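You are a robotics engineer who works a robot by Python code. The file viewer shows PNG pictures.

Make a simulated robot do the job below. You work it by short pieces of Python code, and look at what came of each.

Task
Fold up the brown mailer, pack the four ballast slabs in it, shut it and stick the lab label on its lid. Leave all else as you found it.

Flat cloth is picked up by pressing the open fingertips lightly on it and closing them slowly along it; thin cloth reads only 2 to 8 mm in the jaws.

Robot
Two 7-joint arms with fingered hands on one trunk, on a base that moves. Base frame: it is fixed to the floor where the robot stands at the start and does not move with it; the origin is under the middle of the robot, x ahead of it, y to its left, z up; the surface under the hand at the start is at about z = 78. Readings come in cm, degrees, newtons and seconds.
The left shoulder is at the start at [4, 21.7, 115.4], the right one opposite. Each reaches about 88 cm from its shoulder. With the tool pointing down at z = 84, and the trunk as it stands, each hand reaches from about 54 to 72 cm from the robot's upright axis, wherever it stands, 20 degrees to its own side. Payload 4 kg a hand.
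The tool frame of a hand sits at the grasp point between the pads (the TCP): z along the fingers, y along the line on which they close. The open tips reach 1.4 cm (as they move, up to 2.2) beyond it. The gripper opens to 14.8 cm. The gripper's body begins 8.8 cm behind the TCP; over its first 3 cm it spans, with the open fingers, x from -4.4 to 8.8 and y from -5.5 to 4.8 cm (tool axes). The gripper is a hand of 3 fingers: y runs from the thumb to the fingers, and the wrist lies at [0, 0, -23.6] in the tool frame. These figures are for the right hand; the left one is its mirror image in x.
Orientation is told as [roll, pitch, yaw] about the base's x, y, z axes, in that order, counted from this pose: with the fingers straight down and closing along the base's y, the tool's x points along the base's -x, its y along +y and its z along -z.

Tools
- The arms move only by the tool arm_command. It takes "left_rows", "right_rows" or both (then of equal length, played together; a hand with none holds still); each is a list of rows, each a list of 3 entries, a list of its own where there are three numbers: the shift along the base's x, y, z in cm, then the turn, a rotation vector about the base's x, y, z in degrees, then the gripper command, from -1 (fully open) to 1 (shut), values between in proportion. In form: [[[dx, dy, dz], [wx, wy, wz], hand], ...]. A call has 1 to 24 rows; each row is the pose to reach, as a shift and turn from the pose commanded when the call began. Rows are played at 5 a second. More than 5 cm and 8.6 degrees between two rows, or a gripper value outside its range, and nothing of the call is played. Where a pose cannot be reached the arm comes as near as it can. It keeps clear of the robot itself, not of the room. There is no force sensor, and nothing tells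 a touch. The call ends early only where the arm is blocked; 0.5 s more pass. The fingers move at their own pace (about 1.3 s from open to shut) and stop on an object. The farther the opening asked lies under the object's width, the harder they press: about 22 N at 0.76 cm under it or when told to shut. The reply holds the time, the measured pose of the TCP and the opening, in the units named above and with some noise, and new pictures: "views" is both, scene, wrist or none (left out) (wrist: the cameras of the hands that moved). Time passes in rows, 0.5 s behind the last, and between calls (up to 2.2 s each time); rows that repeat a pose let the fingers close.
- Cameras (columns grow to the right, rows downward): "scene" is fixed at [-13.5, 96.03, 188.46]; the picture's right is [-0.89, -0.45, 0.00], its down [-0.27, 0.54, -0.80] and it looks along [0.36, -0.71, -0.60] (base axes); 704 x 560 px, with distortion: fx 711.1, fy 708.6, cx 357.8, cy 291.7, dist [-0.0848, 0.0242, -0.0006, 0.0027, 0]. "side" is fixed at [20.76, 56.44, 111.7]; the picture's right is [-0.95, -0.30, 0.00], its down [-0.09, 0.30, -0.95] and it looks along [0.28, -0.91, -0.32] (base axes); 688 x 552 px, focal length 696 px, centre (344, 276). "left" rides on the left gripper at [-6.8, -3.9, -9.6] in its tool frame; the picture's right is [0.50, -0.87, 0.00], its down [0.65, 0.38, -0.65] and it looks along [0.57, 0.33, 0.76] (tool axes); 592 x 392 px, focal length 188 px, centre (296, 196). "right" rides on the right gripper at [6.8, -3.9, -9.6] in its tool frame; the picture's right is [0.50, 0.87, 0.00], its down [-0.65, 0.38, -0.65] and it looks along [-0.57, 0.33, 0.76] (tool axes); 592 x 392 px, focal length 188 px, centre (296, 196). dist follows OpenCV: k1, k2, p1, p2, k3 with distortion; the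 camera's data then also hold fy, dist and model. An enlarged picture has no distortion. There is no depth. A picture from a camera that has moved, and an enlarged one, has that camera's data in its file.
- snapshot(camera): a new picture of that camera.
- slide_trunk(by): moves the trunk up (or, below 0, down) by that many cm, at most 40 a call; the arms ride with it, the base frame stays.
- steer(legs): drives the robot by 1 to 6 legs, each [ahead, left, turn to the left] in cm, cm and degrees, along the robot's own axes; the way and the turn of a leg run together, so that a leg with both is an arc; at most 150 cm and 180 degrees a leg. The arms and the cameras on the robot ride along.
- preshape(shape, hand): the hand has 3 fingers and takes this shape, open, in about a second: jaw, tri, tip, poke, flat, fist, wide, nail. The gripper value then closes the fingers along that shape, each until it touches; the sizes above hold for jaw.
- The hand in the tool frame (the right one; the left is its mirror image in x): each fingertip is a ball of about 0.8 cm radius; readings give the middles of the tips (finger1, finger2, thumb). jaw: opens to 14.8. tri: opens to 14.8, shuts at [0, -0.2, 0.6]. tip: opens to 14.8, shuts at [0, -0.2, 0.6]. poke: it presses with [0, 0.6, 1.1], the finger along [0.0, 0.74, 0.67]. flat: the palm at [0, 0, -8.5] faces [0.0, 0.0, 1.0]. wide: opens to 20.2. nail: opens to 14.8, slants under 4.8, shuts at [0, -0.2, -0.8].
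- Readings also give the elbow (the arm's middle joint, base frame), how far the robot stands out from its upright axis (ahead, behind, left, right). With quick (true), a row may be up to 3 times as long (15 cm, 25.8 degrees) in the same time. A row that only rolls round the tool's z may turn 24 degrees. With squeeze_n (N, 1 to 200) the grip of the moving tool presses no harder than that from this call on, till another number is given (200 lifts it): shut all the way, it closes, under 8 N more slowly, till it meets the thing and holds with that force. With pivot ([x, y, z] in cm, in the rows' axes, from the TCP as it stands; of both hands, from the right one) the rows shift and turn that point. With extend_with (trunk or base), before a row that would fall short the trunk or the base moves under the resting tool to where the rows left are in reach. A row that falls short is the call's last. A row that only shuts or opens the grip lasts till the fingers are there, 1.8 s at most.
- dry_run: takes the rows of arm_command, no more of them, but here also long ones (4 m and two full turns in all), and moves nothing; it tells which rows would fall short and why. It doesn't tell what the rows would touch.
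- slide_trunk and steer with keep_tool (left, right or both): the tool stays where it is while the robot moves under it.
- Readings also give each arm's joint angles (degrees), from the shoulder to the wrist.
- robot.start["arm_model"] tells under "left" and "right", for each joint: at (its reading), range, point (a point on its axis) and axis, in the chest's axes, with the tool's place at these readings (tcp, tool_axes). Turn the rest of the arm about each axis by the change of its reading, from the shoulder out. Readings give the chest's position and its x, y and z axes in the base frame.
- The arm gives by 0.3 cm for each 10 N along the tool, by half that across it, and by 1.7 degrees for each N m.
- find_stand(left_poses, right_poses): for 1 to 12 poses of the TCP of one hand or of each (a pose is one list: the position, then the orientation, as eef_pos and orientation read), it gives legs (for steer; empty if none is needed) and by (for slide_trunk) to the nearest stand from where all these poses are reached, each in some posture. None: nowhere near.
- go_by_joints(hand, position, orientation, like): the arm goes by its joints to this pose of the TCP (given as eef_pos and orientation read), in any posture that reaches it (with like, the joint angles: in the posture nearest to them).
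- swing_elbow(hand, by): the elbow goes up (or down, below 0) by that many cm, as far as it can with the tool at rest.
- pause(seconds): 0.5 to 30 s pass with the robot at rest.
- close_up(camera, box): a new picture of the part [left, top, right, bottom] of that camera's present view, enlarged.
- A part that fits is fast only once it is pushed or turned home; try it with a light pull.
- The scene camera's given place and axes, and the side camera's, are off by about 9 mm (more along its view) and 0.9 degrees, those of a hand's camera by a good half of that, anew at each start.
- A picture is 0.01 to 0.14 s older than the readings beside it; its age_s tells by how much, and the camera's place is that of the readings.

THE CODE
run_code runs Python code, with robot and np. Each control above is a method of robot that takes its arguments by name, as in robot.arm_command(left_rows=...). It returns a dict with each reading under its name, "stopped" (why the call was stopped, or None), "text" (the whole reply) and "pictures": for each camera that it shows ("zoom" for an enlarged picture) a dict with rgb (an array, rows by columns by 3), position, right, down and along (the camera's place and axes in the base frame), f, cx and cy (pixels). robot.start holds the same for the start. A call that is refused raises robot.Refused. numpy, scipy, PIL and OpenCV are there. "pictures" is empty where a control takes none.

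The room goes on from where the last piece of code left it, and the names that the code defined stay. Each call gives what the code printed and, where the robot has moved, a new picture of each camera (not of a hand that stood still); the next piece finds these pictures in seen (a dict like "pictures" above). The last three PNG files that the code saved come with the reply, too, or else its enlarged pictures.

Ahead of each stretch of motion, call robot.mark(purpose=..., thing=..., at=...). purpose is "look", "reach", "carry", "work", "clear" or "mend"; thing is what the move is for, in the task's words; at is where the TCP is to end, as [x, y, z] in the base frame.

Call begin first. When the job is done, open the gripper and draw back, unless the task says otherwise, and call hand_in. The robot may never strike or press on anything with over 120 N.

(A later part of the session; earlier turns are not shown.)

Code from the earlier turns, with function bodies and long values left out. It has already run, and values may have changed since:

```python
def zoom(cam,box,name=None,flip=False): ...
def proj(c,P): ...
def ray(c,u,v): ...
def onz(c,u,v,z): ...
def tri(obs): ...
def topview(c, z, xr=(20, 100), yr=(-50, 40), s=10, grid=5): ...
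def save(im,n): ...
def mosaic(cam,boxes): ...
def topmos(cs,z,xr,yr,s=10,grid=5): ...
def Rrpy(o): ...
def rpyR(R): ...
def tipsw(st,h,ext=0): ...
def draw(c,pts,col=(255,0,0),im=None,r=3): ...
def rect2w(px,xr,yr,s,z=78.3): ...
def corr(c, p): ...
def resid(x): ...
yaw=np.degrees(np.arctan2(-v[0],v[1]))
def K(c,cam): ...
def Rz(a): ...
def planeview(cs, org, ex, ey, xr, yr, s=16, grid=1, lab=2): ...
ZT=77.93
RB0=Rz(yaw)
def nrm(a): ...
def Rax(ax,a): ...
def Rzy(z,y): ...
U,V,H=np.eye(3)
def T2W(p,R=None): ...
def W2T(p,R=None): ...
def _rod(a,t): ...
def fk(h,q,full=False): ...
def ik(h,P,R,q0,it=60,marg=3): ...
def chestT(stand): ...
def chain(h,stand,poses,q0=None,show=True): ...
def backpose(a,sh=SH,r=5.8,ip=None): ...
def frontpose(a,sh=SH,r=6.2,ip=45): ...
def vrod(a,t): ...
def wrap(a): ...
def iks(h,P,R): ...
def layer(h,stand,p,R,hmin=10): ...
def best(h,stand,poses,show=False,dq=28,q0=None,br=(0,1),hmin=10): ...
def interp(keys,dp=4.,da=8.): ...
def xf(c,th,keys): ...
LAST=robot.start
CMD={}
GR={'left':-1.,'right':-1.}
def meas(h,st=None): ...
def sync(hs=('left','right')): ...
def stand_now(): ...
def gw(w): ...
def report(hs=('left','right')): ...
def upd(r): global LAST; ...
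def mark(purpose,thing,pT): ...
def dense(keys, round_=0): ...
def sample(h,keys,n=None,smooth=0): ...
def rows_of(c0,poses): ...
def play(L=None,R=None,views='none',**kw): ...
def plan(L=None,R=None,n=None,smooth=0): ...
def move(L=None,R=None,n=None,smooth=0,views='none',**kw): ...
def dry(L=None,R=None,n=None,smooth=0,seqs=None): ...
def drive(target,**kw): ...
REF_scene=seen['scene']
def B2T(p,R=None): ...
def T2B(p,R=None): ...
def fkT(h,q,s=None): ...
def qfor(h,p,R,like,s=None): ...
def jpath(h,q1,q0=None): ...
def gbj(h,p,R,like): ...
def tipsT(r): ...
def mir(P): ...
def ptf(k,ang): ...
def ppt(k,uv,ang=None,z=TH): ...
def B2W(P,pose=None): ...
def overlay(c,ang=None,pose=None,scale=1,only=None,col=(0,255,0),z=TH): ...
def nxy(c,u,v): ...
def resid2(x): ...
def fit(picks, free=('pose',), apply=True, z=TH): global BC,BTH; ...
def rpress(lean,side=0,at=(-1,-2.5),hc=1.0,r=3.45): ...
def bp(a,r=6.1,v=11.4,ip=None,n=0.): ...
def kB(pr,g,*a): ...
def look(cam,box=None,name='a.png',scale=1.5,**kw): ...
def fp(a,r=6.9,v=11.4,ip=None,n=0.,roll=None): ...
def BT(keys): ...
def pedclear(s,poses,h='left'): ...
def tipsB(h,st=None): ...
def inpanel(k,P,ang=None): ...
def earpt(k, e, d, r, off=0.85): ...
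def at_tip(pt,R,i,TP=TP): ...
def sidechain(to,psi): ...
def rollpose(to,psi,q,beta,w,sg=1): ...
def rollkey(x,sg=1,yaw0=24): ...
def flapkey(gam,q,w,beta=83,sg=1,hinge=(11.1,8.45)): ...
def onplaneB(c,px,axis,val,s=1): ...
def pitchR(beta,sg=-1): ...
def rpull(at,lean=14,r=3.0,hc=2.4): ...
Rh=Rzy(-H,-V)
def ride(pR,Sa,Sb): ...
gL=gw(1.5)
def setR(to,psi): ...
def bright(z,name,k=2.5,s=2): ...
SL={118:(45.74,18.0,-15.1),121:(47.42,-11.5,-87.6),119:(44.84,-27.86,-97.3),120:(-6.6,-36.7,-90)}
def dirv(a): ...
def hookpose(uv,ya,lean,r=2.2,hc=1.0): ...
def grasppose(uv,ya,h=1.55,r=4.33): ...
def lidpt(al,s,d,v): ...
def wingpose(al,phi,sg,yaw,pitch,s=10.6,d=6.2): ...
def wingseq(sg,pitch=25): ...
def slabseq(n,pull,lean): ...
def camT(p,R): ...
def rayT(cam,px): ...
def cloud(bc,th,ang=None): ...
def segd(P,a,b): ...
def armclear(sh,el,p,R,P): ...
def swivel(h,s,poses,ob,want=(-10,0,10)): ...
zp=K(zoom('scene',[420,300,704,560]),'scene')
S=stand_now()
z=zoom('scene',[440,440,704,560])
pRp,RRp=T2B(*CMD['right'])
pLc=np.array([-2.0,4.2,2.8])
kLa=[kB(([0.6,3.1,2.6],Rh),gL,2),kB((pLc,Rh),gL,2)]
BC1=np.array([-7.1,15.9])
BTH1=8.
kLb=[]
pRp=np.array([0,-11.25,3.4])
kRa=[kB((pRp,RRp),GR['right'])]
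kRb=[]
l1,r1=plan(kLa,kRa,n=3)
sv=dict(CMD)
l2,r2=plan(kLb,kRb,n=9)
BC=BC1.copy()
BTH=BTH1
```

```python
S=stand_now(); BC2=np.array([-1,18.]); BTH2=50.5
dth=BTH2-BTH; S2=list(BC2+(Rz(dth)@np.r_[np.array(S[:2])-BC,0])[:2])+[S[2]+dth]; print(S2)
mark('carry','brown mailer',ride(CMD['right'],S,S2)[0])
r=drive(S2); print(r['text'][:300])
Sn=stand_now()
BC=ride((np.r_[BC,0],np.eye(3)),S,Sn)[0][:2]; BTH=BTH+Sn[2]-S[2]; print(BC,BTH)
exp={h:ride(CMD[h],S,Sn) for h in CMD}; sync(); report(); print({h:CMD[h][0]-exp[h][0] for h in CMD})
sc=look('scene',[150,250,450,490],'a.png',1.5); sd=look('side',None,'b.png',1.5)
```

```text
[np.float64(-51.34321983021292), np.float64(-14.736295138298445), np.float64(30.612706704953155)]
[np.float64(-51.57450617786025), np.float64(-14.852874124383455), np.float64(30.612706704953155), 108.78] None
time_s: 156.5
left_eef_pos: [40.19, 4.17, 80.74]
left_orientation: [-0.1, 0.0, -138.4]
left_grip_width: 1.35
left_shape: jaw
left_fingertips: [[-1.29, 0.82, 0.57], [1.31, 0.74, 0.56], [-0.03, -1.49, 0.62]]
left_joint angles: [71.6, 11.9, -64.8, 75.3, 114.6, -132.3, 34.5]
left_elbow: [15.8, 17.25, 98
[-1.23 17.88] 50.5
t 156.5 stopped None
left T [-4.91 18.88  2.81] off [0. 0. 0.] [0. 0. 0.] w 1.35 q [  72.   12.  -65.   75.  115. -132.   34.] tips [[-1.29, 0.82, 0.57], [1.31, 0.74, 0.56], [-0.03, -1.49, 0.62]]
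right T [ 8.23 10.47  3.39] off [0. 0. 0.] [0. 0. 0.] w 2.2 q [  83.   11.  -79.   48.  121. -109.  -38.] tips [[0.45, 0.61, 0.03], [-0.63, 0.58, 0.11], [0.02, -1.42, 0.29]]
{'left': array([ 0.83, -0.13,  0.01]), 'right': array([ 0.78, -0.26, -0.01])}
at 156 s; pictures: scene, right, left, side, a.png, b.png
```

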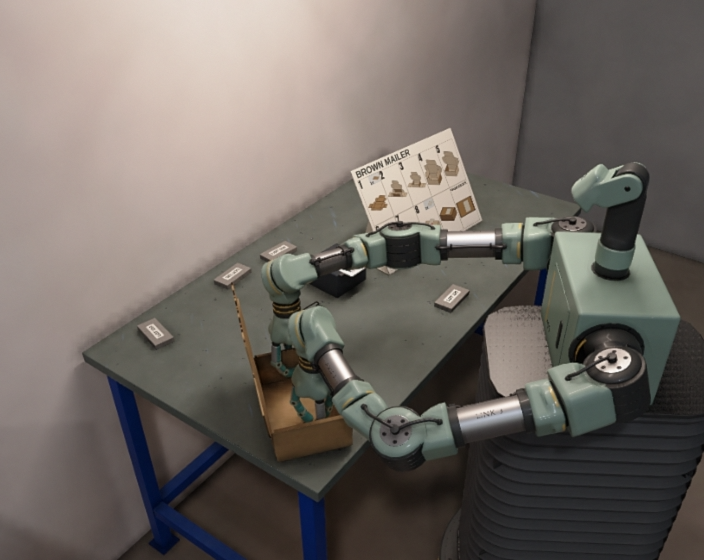

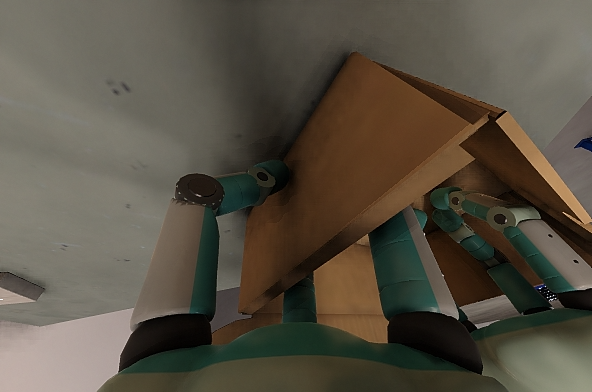

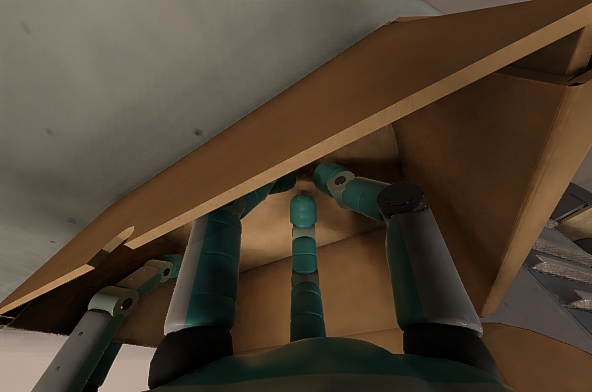

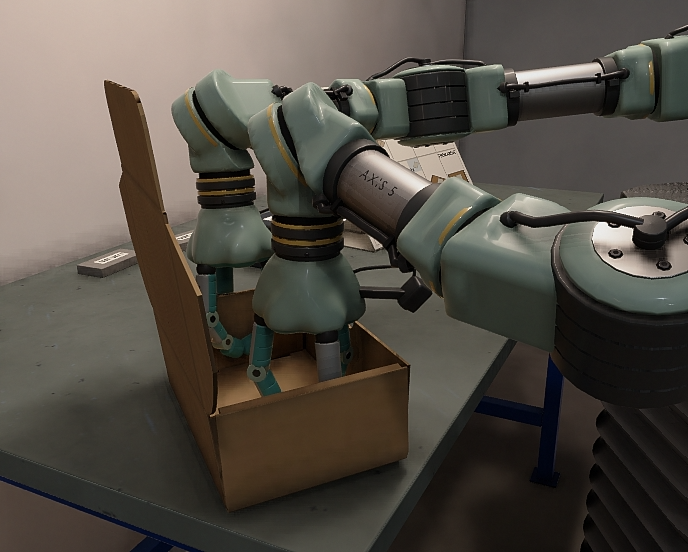

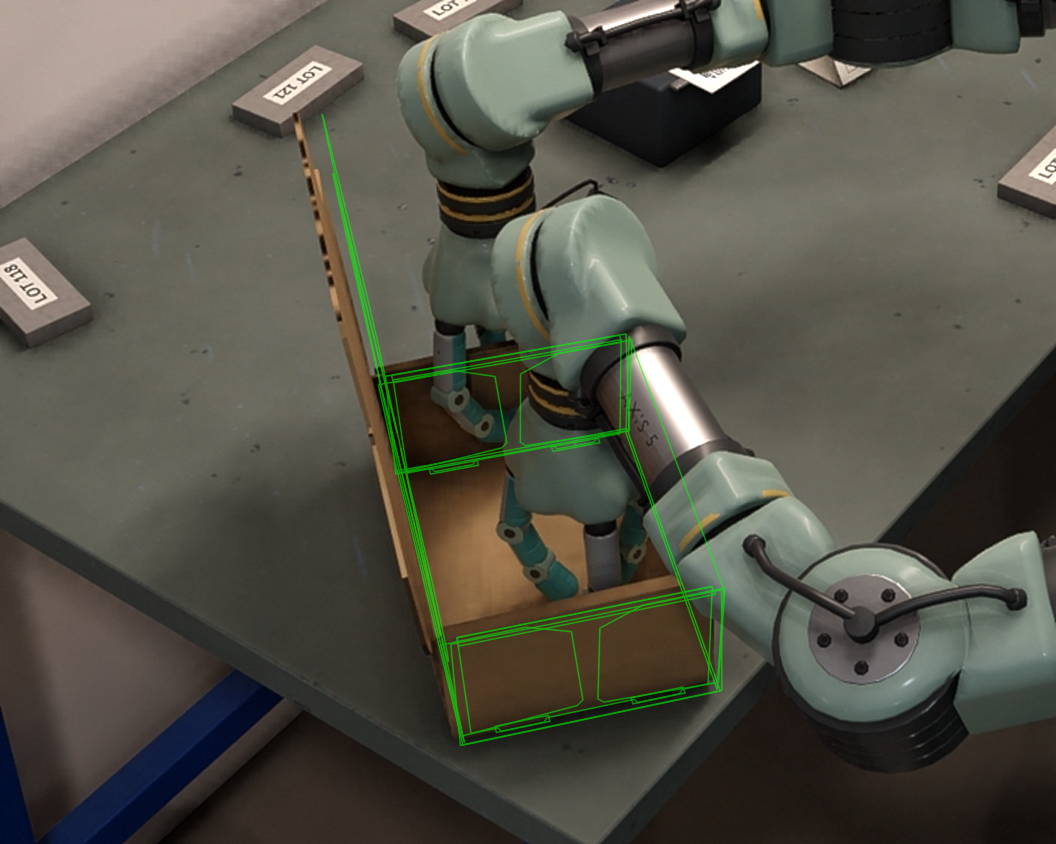

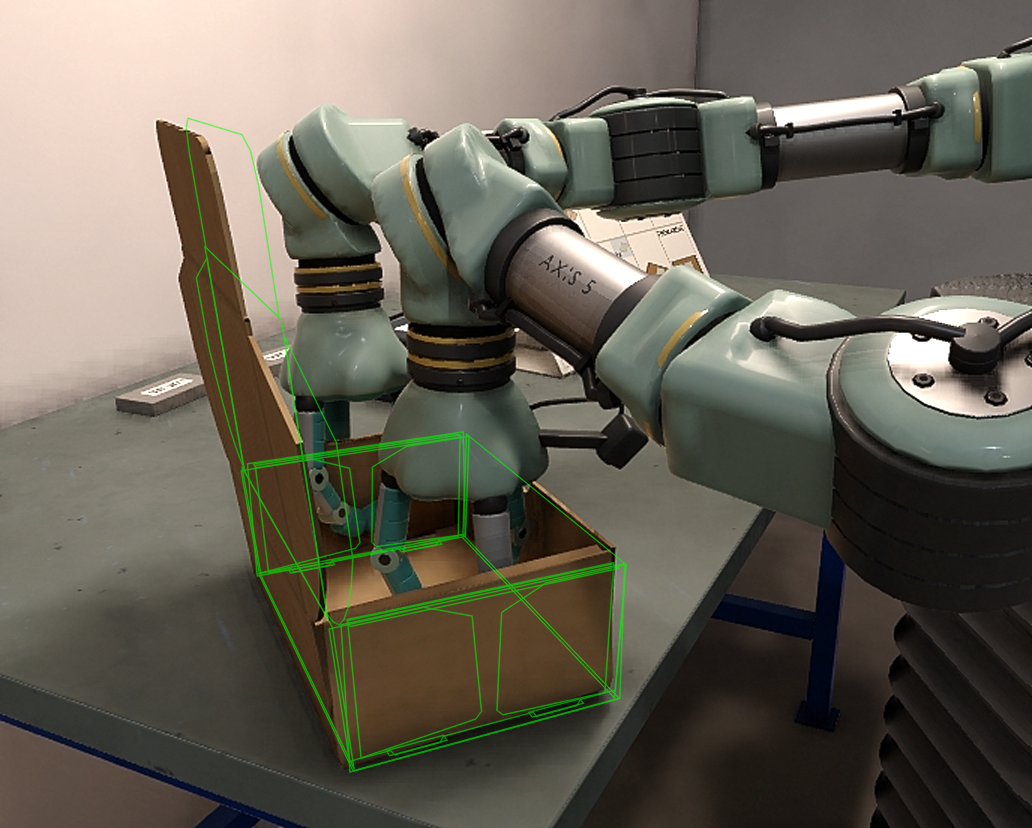

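```python
z=K(zoom('scene',[420,272,485,322]),'scene'); z2=K(zoom('scene',[450,290,704,560]),'scene')
save(planeview([z],T2W([0,0,1.65]),RB0@U,RB0@V,(-13,0),(-44,-29),s=60),'a.png'); bright(z2,'b.png',2.0,1.4)
print(LAST['chest position'],W2T(LAST['chest position']),chestT(stand_now())[0],LAST['stands out'])
```

```text
[-9.89, -21.73, 108.78] [-50.43 -14.38  30.85] [-51.   -14.96  30.85] [70.7, 27.6, 34.2, 33.0]
at 156 s; pictures: a.png, b.png
```

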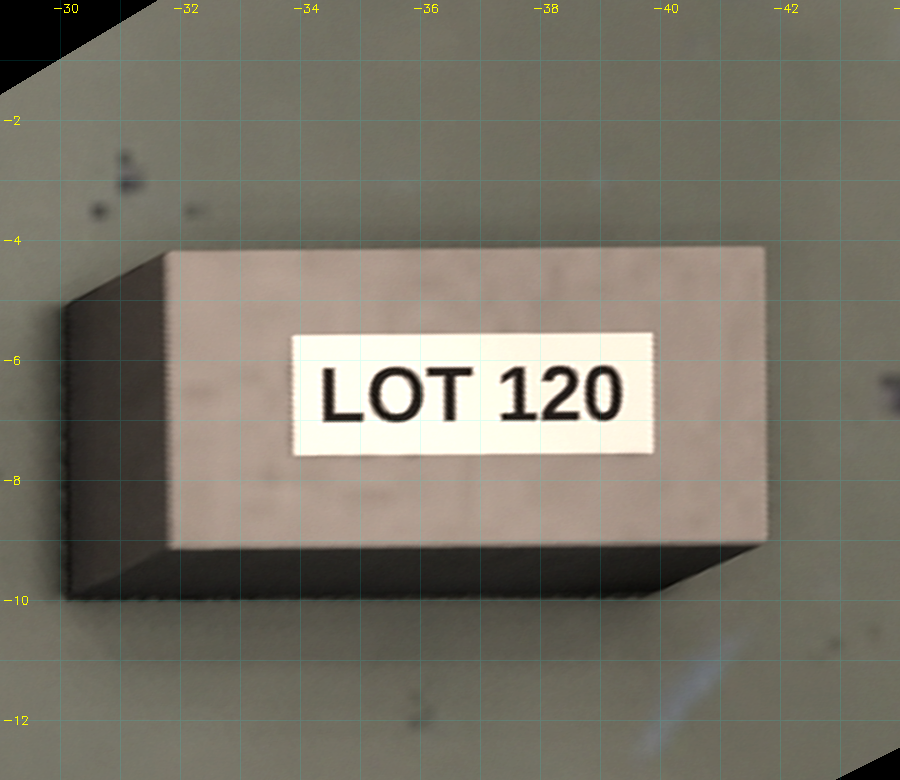

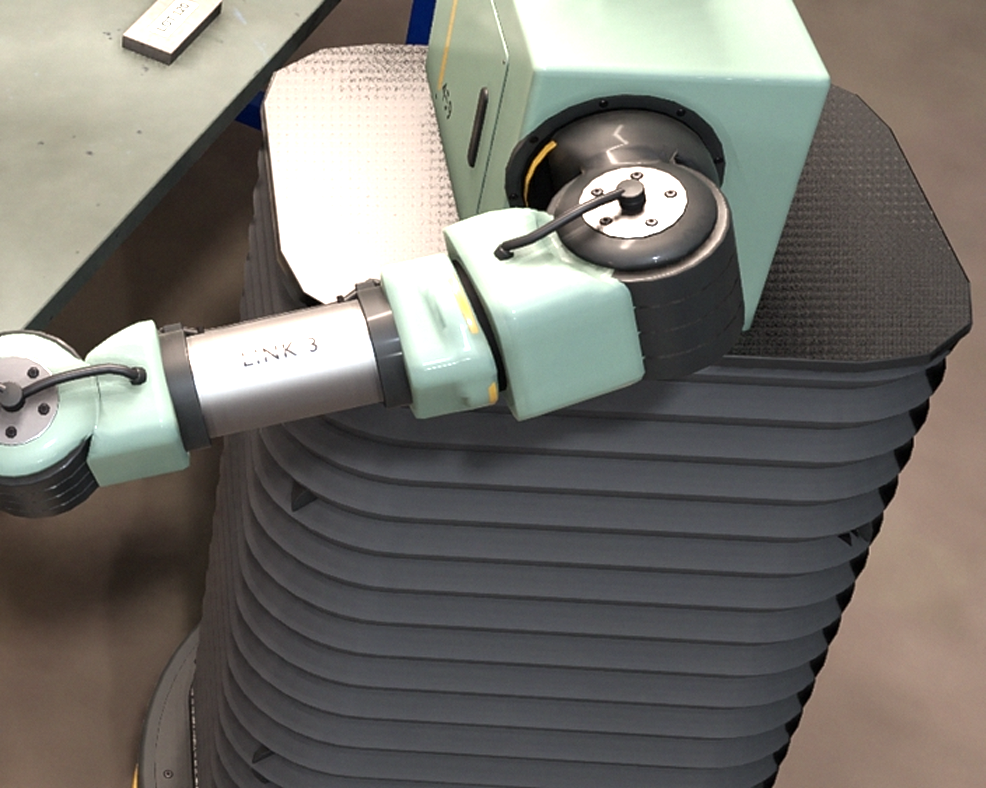

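```python
SL[120]=(-6.6,-36.76,-89.4)
cc=W2T(LAST['chest position']); S=stand_now()
for hh in(12,15,18):
    pts=[Rz(-S[2])@(W2T(onz(z2,u/1.4,v/1.4,ZT+hh))-cc) for u,v in((280,255),(264,100),(276,72),(325,47),(400,44),(850,88),(885,125),(968,280),(970,325),(935,355),(870,362),(735,358))]
    print(hh,' '.join(str(np.round(p[:2],1)) for p in pts))
print(robot.start['chest position'],robot.start['robot x, y, heading'],LAST['robot x, y, heading'],LAST['chest axes'])
def chestT(stand):
    Rc=Rz(stand[2]); return np.array([stand[0],stand[1],stand[3]-ZT]),Rc
def stand_now():
    t=W2T(LAST['chest position']); return [t[0],t[1],LAST['robot x, y, heading'][2]-yaw,LAST['chest position'][2]]
print(stand_now(),fkT('right',np.array(LAST['right_joint angles']))[0],meas('right')[0],fkT('left',np.array(LAST['left_joint angles']))[0],meas('left')[0])
```

```text
12 [20.8  1.2] [ 20.7 -16.7] [ 19.5 -20.4] [ 15.3 -24.1] [  9.1 -25. ] [-25.8 -21.9] [-27.1 -17.3] [-27.5  -0. ] [-26.    4.6] [-22.7   7.7] [-18.1   8.7] [-9.1  9. ]
15 [21.3  4.5] [ 21.3 -12.9] [ 20.1 -16.5] [ 16. -20.] [ 10.1 -20.9] [-23.8 -17.9] [-25.1 -13.5] [-25.4   3.3] [-24.    7.8] [-20.8  10.8] [-16.3  11.8] [-7.6 12.1]
18 [21.9  7.8] [21.9 -9. ] [ 20.7 -12.5] [ 16.8 -16. ] [ 11.  -16.8] [-21.8 -13.9] [-23.   -9.6] [-23.4   6.7] [-22.  11.] [-18.9  13.9] [-14.6  14.8] [-6.2 15.1]
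[0.58, -0.17, 115.34] [0.14, 0.22, 0.1] [-11.09, -22.02, 21.8] [[0.9285, 0.3713, -0.006], [-0.3713, 0.9285, 0.0005], [0.0058, 0.0017, 1.0]]
[np.float64(-50.433102311953476), np.float64(-14.38245174514001), np.float64(30.612706704953155), 108.78] [ 7.91 10.65  4.18] [ 8.23 10.47  3.39] [-5.15 19.05  3.29] [-4.91 18.88  2.81]
at 156 s; pictures: none, as the robot has not moved
```

```python
BC=np.array([-0.45,17.62])
pR,RR_=T2B(*CMD['right']); pL,RL=T2B(*CMD['left']); print(pR,pL)
S=stand_now()
def robT(p,S=None):
    S=S or stand_now(); return np.r_[S[:2],0]+Rz(S[2])@np.asarray(p,float)
Lpark=(robT([45,20,17]),Rz(S[2])@wingpose(94,0,1,22,28)[1])
g0=GR['right']; WO=9.6
r0=[kB((pR+[0,0,-0.25],RR_),g0),kB((pR+[0,0,-0.5],RR_),g0),kB((pR+[0,0,-0.5],RR_),gw(3.8))]
l0=[(*CMD['left'],gL)]*3
pg=grasppose(SL[120][:2],180.6,6.0)
kR=[kB((pR+[0,0.1,2],RR_),gw(3.8),1.5),kB(([0,-11.6,11.2],RR_),gw(3.8)),(np.array([7,3,13.]),Rzy(-H,dirv(150)),gw(5)),(pg[0]+[0.5,4,3.5],pg[1],gw(WO)),(*pg,gw(WO))]
kL=[kB((pL+[1.2,0,4],RL),gL,1.3),kB((pL+[0.5,0.5,10],RL),gL,1.3),(*Lpark,gw(3))]
sv=dict(CMD); sg_=dict(GR); CMD['right']=r0[-1][:2]; GR['right']=r0[-1][2]; l1,r1=plan(kL,kR,smooth=0.8); CMD.update(sv); GR.update(sg_)
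dry(seqs=(l0+l1,r0+r1))
ob=cloud(BC,BTH)
print(best('left',S,[x[:2] for x in l1],br=(1,),show=3)); swivel('right',S,[x[:2] for x in r1[::2]],ob)
```

```text
[  0.   -11.25   3.39] [-1.86  4.25  2.81]
22 rows; every row is in reach
left fingertips at the last pose, as now bent (base frame): [[25.8, 13.3, 95.7], [24.9, 14.2, 93.4], [23.7, 12.1, 94.6]]
right fingertips at the last pose, as now bent (base frame): [[28.1, -50.8, 83.8], [28.3, -49.7, 83.8], [30.2, -50.6, 83.6]]
0 [-4.6 19.3  4.5] [  86.   14.  -89.   73.  121. -108.   23.] m 37 el [-30.  30.  29.]
3 [-5.4 19.8 12.6] [  87.   15.  -74.   74.  131. -128.   36.] m 33 el [-31.  30.  30.]
6 [-8.8 21.  13.8] [  84.   26.  -69.   82.  135. -120.   46.] m 29 el [-36.  35.  29.]
9 [-12.2  22.2  14.6] [  75.   36.  -57.   92.  136. -113.   58.] m 28 el [-42.  38.  25.]
12 [-15.6  23.5  15.4] [  59.   42.  -37.  102.  134. -111.   72.] m 30 el [-48.  39.  19.]
15 [-19.   24.7  16.3] [  40.   39.  -10.  112.  132. -114.   89.] m 32 el [-52.  36.  11.]
18 [-21.9  25.7  17. ] [  31.   25.   16.  120.  138. -135.  116.] m 24 el [-50.  30.   4.]
23.859456336578752
[ 8. 11.  4.] D61.7 [  83   10  -81   46  122 -109  -40]  |-40: m 29 lid 2.7 card29.2 |-10: m 31 lid 2.7 card29.1 |25: m 18 lid 2.7 card32.1
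[ 8. 10. 10.] D61.2 [  88   12  -80   49  128 -116  -35]  |-40: m 24 lid 3.7 card29.7 |-10: m 34 lid 3.7 card29.5 |25: m 14 lid 3.7 card32.8
[ 7.  5. 12.] D57.0 [  90   21  -79   68  130 -123  -27]  |-40: m  7 lid 8.3 card25.1 |-10: m 34 lid 8.3 card25.3 |25: m 20 lid 8.3 card30.5
[ 5. -2. 13.] D51.2 [  88   31  -78   87  133 -127  -24]  |-40: m-90 lid14.5 card20.4 |-10: m 31 lid14.5 card21.1 |25: m 26 lid14.5 card28.2
[ 3. -8. 12.] D45.7 [  87   42  -77  102  135 -127  -24]  |-40: m-90 lid20.8 card16.9 |-10: m 29 lid20.8 card19.1 |25: m 24 lid20.8 card27.5
[  0. -14.  11.] D40.5 [  84   52  -75  114  136 -127  -27]  |-40: m-90 lid27.3 card15.5 |-10: m 28 lid27.3 card18.9 |25: m 17 lid27.3 card25.7
[ -2. -20.  11.] D35.9 [  81   62  -71  125  137 -126  -33]  |-40: m-90 lid33.9 card15.8 |-10: m 19 lid33.9 card19.8 |25: m  7 lid33.9 card22.4
[ -5. -27.  10.] D32.1 [  73   73  -63  133  137 -125  -42]  |-40: m-90 lid40.6 card16.8 |-10: m 11 lid40.6 card20.4 |25: m -9 lid40.6 card20.4
[ -7. -33.   9.] D29.6 [  29   83  -21  138  136 -125  -54]  |-40: m-90 lid46.9 card19.4 |-10: m  6 lid46.9 card19.6 |25: m-32 lid46.9 card19.6
[ -8. -37.   6.] D29.3 [ -28   79   32  139  130 -124  -64]  |-40: m-90 lid50.8 card18.2 |-10: m  5 lid50.8 card18.2 |25: m-109 lid50.8 card18.2
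at 156 s; pictures: scene, side
```

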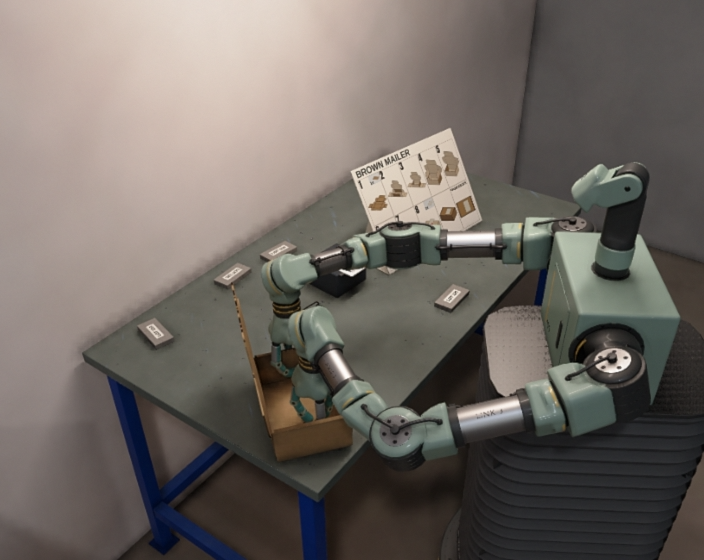

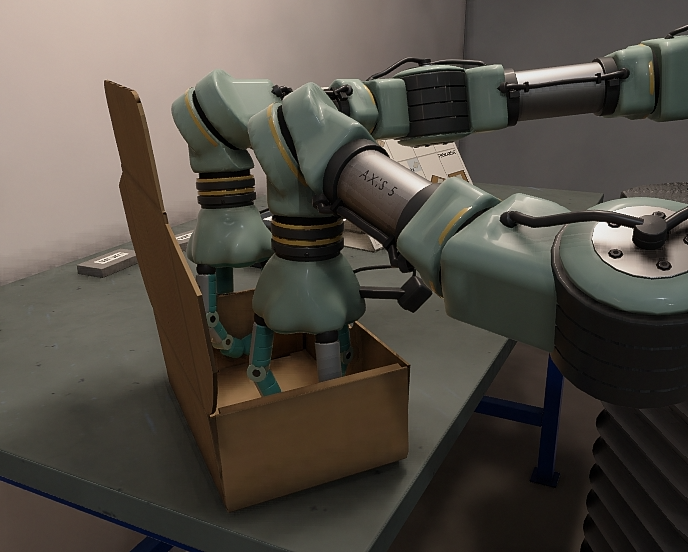

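```python
kR[1]=kB(([0,-11.15,11.4],RR_),gw(3.8))
CMD['right']=r0[-1][:2]; GR['right']=r0[-1][2]; l1,r1=plan(kL,kR,smooth=0.6); CMD.update(sv); GR.update(sg_)
mark('clear','brown mailer',r1[3][0])
play(l0+l1[:4],r0+r1[:4])
mark('reach','ballast slab',pg[0])
play(l1[4:],r1[4:]); report()
sc=look('scene',[190,270,400,480],'a.png',1.5); sd=look('side',None,'b.png',1.5); cr=look('right',None,None)
save(planeview([cr],T2W([0,0,1.65]),RB0@U,RB0@V,(-13,0),(-44,-29),s=60),'c.png')
```

```text
t 163.6 stopped None
left T [-22.01  25.77  16.88] off [-0.12  0.02 -0.12] [0.34 0.37 0.19] w 2.62 q [ 38.  67. -30. 120. 125. -62.  74.] tips [[-1.88, 1.15, 0.59], [1.93, 1.14, 0.7], [0.05, -2.16, 0.57]]
right T [ -7.78 -36.7    6.03] off [-0.1   0.07  0.03] [ 0.2  -0.1  -0.09] w 9.44 q [  74.   95.  -79.  140.  120. -104.  -73.] tips [[4.78, 2.81, 0.65], [-4.79, 2.78, 0.59], [-0.03, -5.59, 0.54]]
at 164 s; pictures: scene, right, left, side, a.png, b.png, c.png
```

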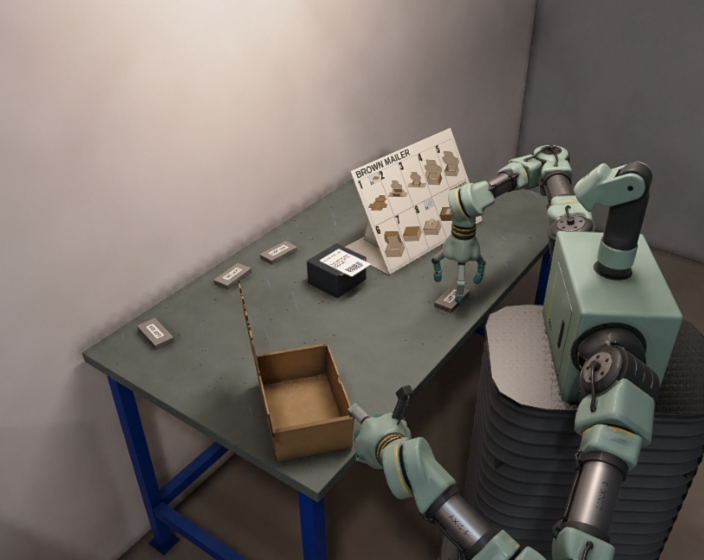

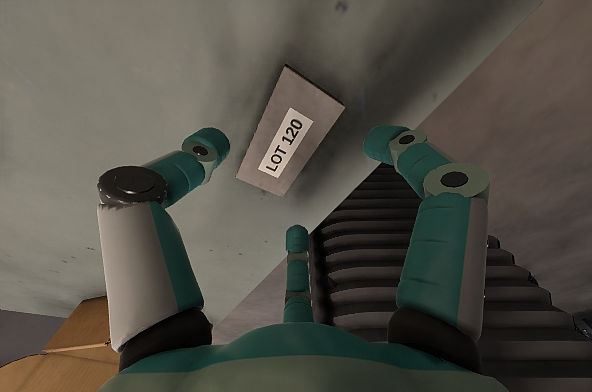

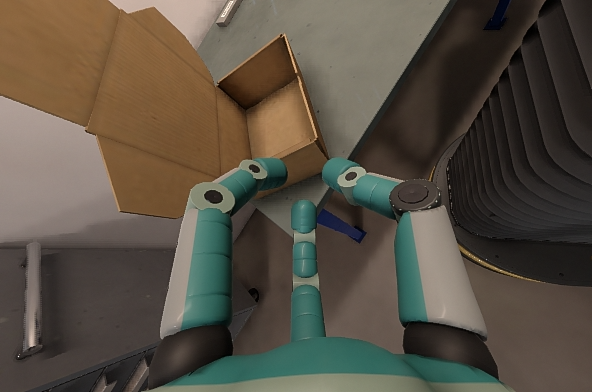

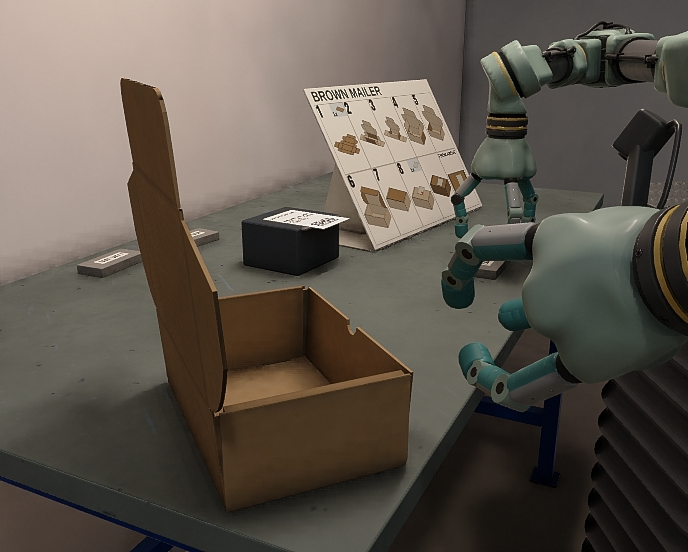

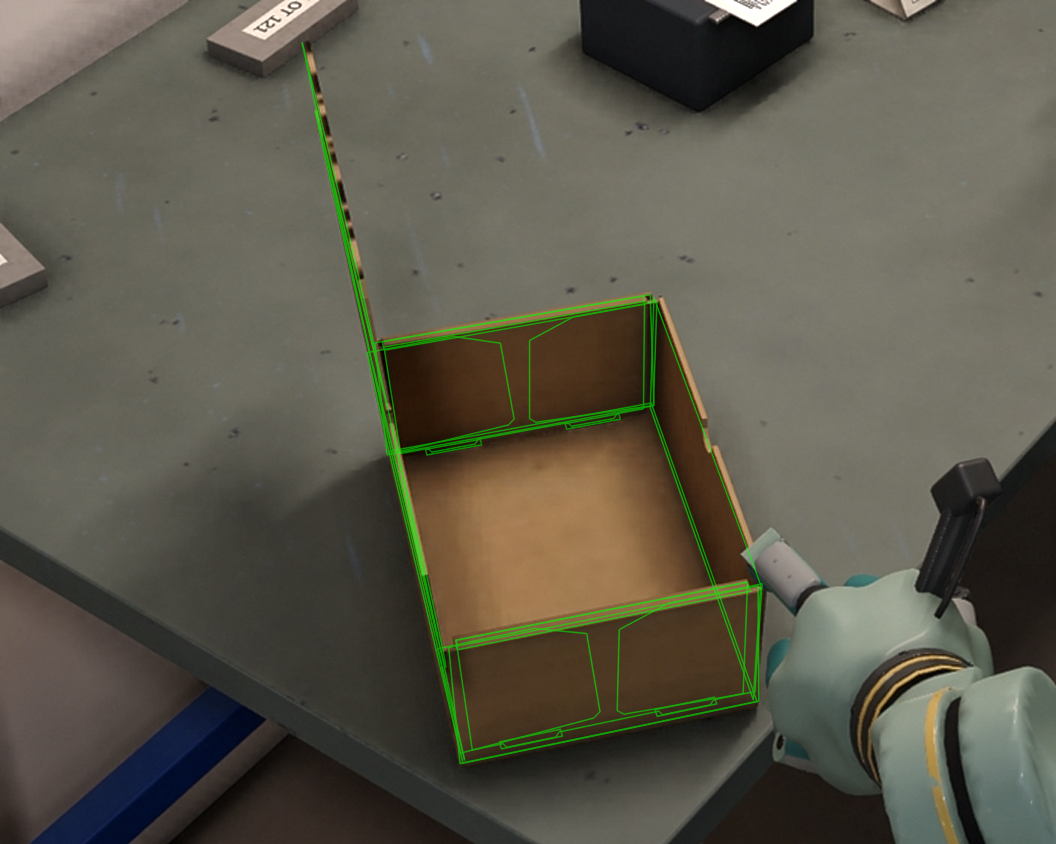

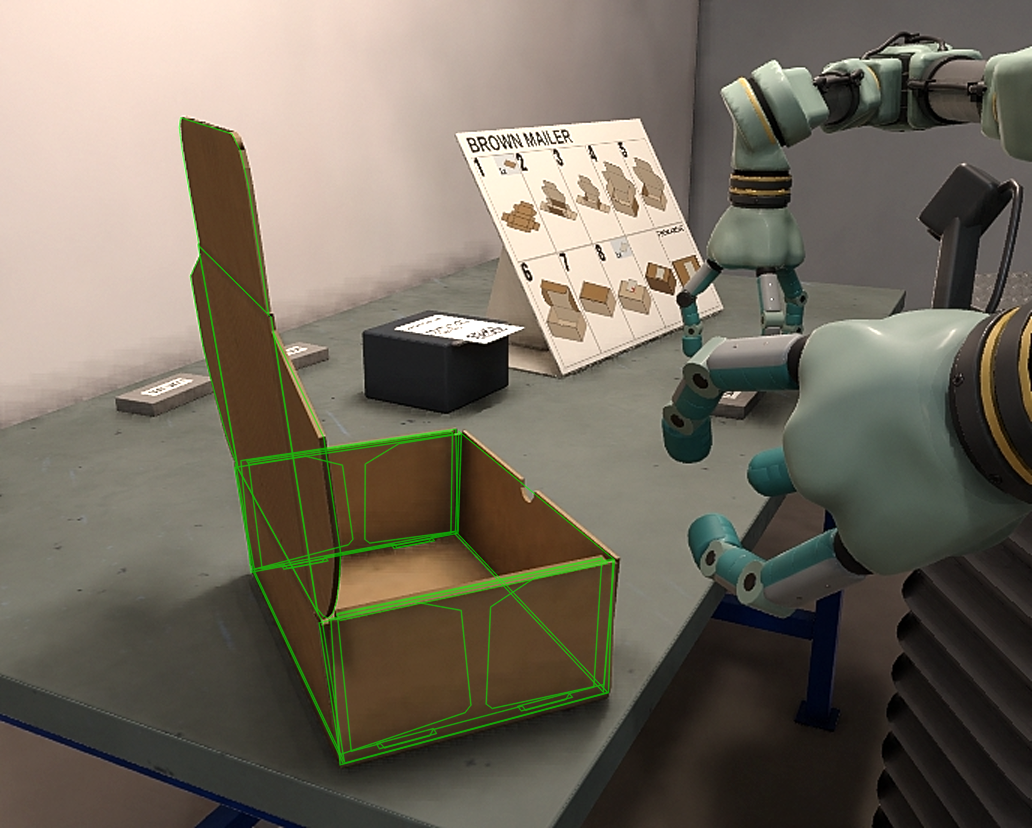

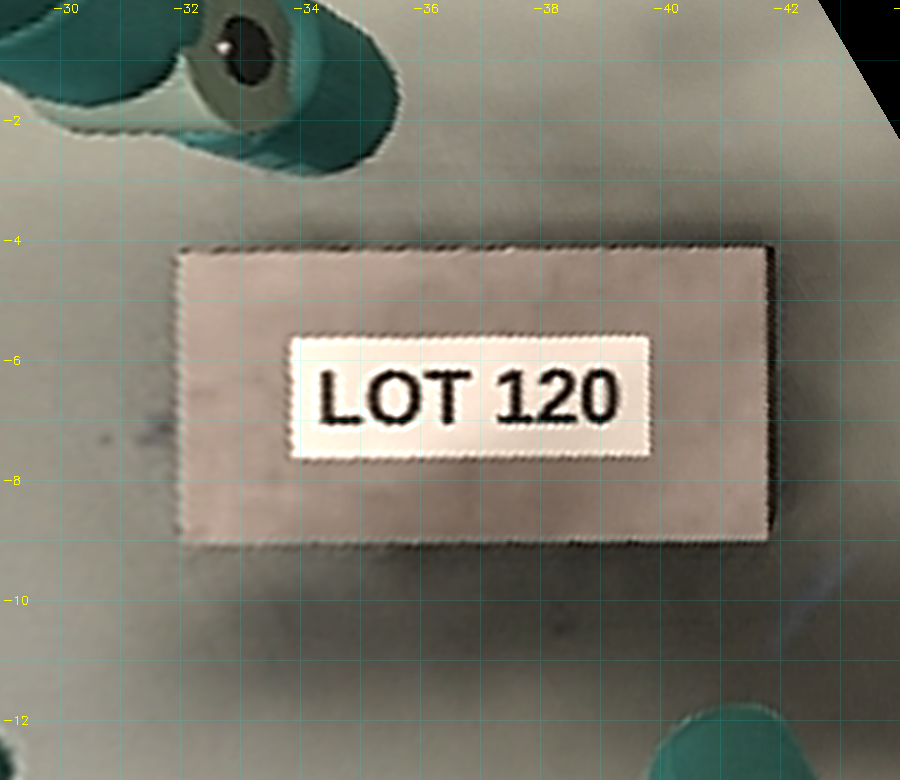

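```python
fit([(sc,1.5,'F',(-15.88,-11.53),(661,299),0),(sc,1.5,'oL',(7.78,11.8),(462,763),0),(sc,1.5,'oL',(-7.78,11.8),(757,703),0),(sd,1.5,'oL',(7.78,11.8),(341,765),0),(sd,1.5,'oL',(-7.78,11.8),(609,693),0),(sd,1.5,'F',(-15.88,11.53),(619,559),0),(sd,1.5,'F',(-15.88,-11.53),(464,432),0),(sd,1.5,'tuck',(38.6,-8.2),(183,119)),(sc,1.5,'tuck',(38.6,-8.2),(306,43))],('pose','F','B'))
gp=grasppose((-6.58,-36.8),180.6,1.7)
mark('reach','ballast slab',gp[0])
r=sample('right',[(*gp,gw(WO),2.2)],3)
play(None,r+[(*gp,gw(6.1))]); report(['right'])
cr=look('right',None,None); bright(cr,'a.png',1.2)
print([np.round(W2T(t),2) for t in tipsw(LAST,'right')])
```

```text
pose [-0.39 17.46 50.05] {'F': np.float64(86.8), 'B': np.float64(85.5)} res [0.19 0.12 0.13 0.05 0.08 0.08 0.12 0.09 0.14]
t 165.9 stopped None
right T [ -7.84 -36.96   1.66] off [-0.18 -0.15 -0.04] [ 0.2  -0.2  -0.09] w 5.92 q [ 70.  94. -85. 139. 108. -94. -76.] tips [[2.51, 1.84, 0.43], [-2.34, 1.83, 0.39], [-0.03, -4.19, 0.57]]
[array([ -9.66, -39.49,   1.21]), array([ -9.69, -34.64,   1.27]), array([ -3.65, -36.89,   1.1 ])]
at 166 s; pictures: scene, right, side, a.png
```

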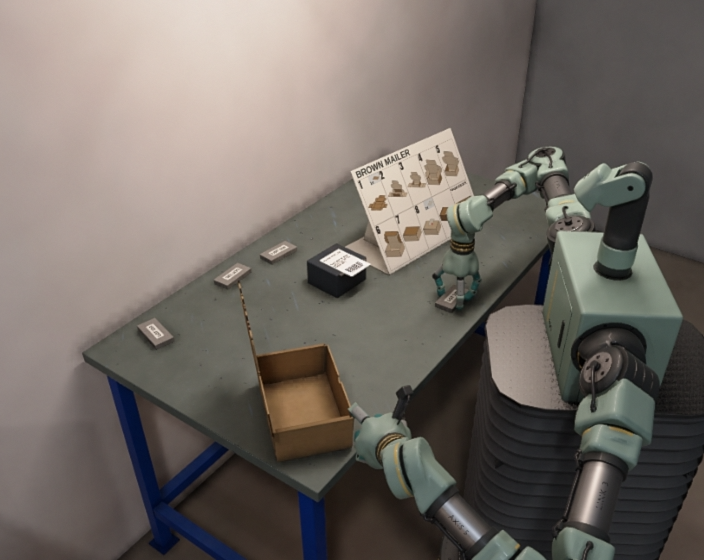

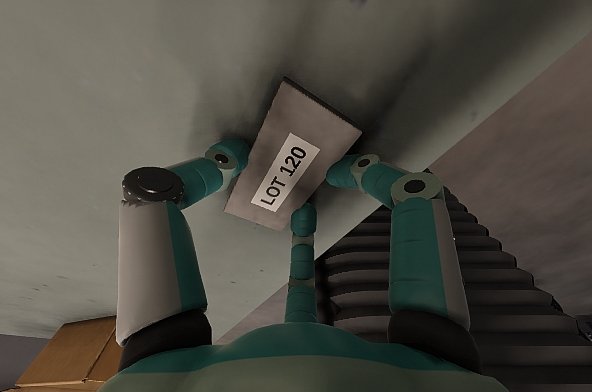

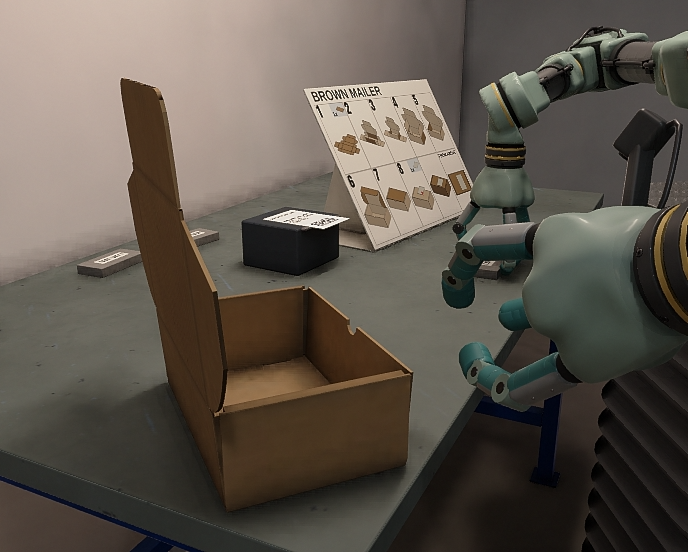

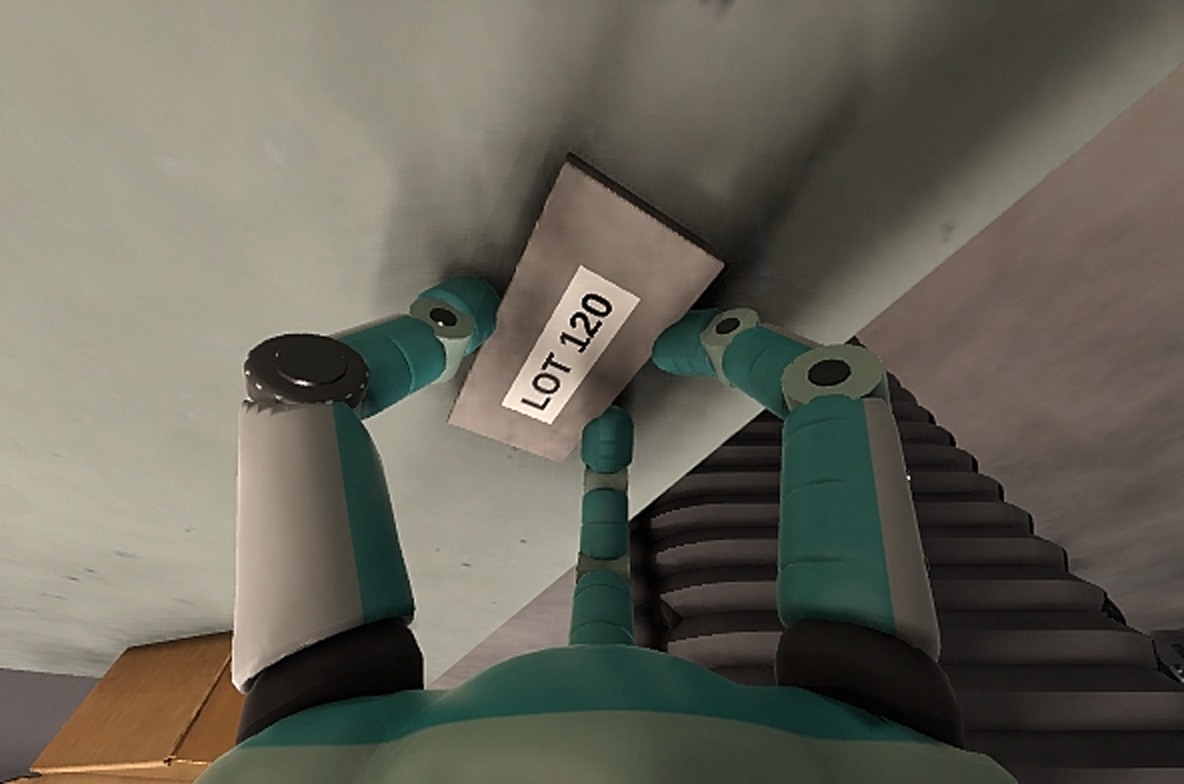

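```python
GS=gw(6.1)
pl=xf(BC,BTH,[grasppose((-0.1,-3.5),90,1.98,r=4.6)])[0]
mark('carry','ballast slab',pl[0])
play(None,[(gp[0]+[0,0,dz],gp[1],GS) for dz in(0.5,1.6,3.5)]); report(['right'])
cr=look('right',None,None); bright(cr,'a.png',1.2)
bright(zoom('scene',[420,255,500,319]),'b.png',1.2,1.3)
```

```text
t 167.0 stopped None
right T [ -7.94 -36.76   5.27] off [-0.28  0.05  0.07] [ 0.2  -0.1  -0.19] w 6.27 q [  72.   95.  -79.  140.  118. -102.  -74.] tips [[3.06, 2.01, 0.52], [-3.16, 1.8, 0.6], [-0.03, -4.19, 0.57]]
at 167 s; pictures: scene, right, side, a.png, b.png
```

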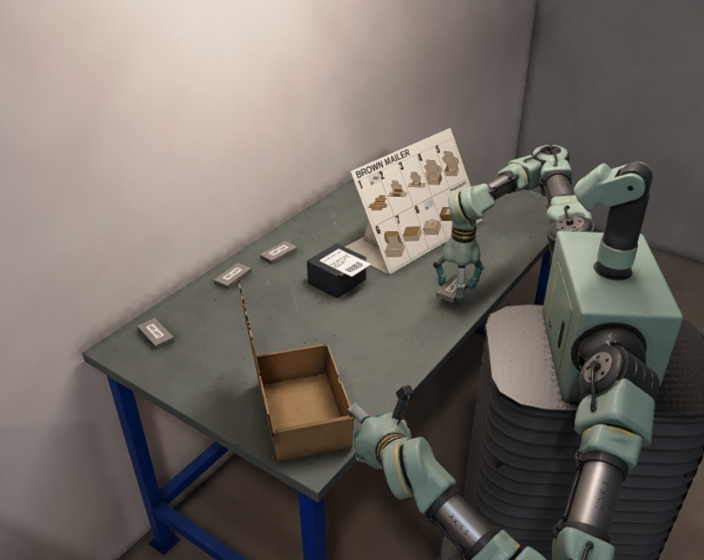

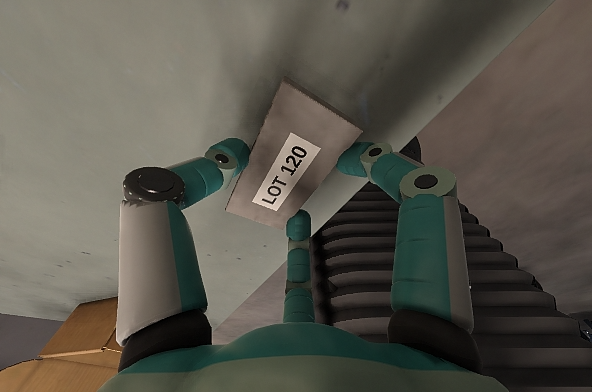

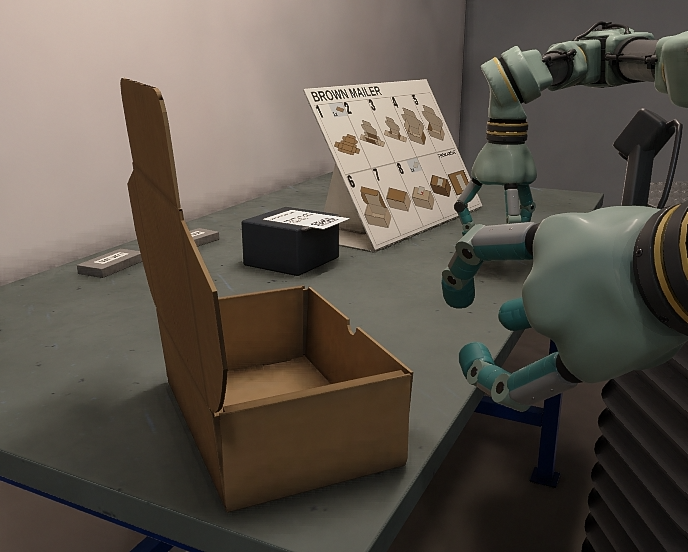

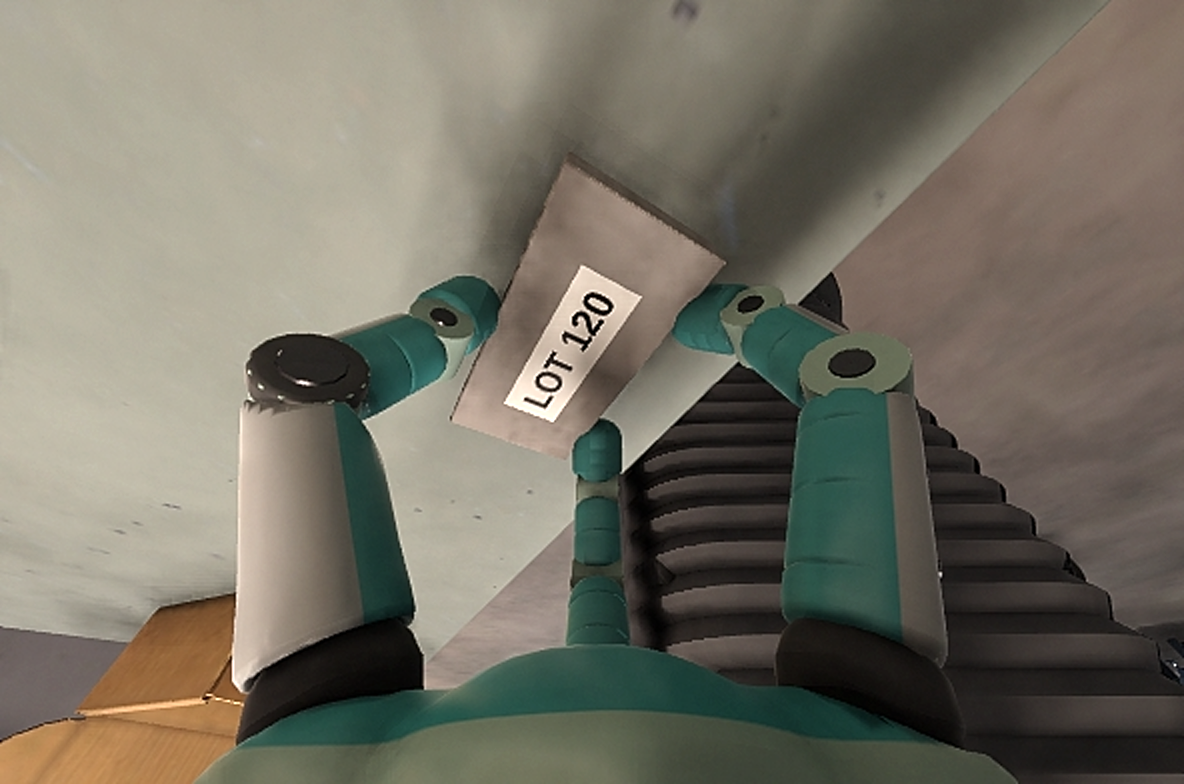

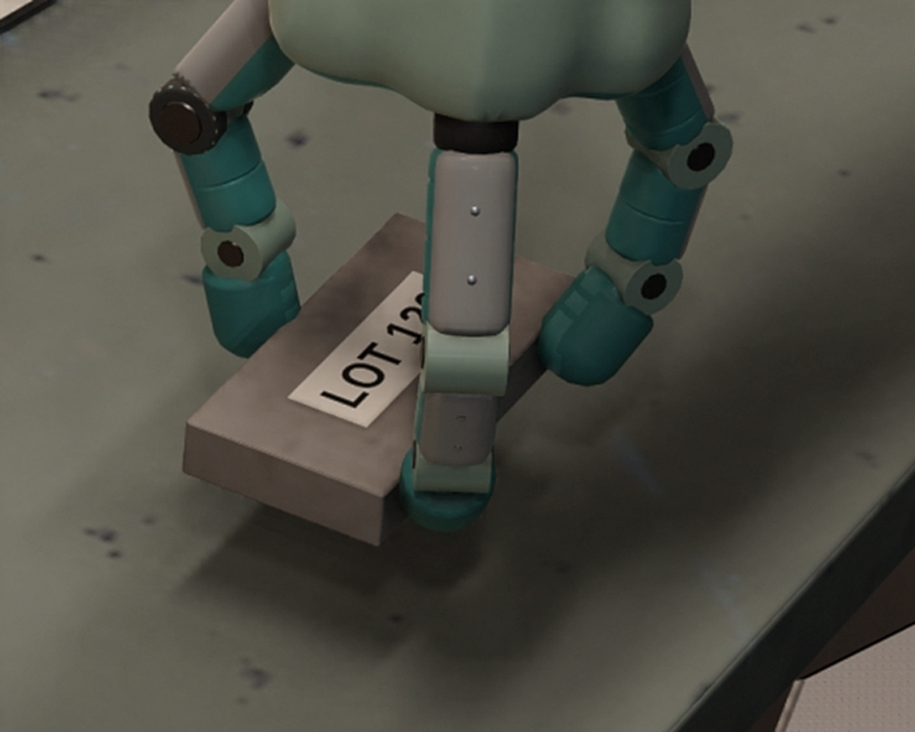

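```python
def above(pr,h): return (np.array([pr[0][0],pr[0][1],h]),pr[1])
kR=[(np.array([-6,-28,9.5]),Rzy(-H,dirv(174)),GS,1.15),(np.array([0,4,12.]),Rzy(-H,dirv(146)),GS,1.15),(*above(pl,11.8),GS,1.3),(*above(pl,4),GS,1.5),(*pl,GS,3.5)]
l,r=plan(R=kR,smooth=0.7); print([np.round(T2B(x[0]),1) for x in r[-9:]])
dry(seqs=(None,r))
play(None,r); report(['right'])
cr=look('right',None,'a.png',2); sc=look('scene',[230,320,380,470],'b.png',1.5)
```

```text
[array([-9.2, -8.4, 12. ]), array([-6.4, -6.5, 11.9]), array([-3.6, -4.7, 11.9]), array([-1.1, -3. , 11.5]), array([-0.1, -2.3,  9.6]), array([-0.1, -2.3,  6.7]), array([-0.1, -2.3,  4.2]), array([-0.1, -2.3,  2.7]), array([-0.1, -2.3,  2. ])]
20 rows; every row is in reach
right fingertips at the last pose, as now bent (base frame): [[42.2, -0.4, 79.4], [46.9, 3.7, 79.3], [48.6, -2.9, 79.3]]
t 171.4 stopped None
right T [ 1.19 16.15  2.06] off [-0.16  0.27  0.08] [ 0.37 -0.18  0.36] w 6.25 q [  83.    2.  -85.   54.  116. -108.  -24.] tips [[3.06, 2.01, 0.52], [-3.16, 1.8, 0.6], [-0.03, -4.19, 0.57]]
at 171 s; pictures: scene, right, side, a.png, b.png
```

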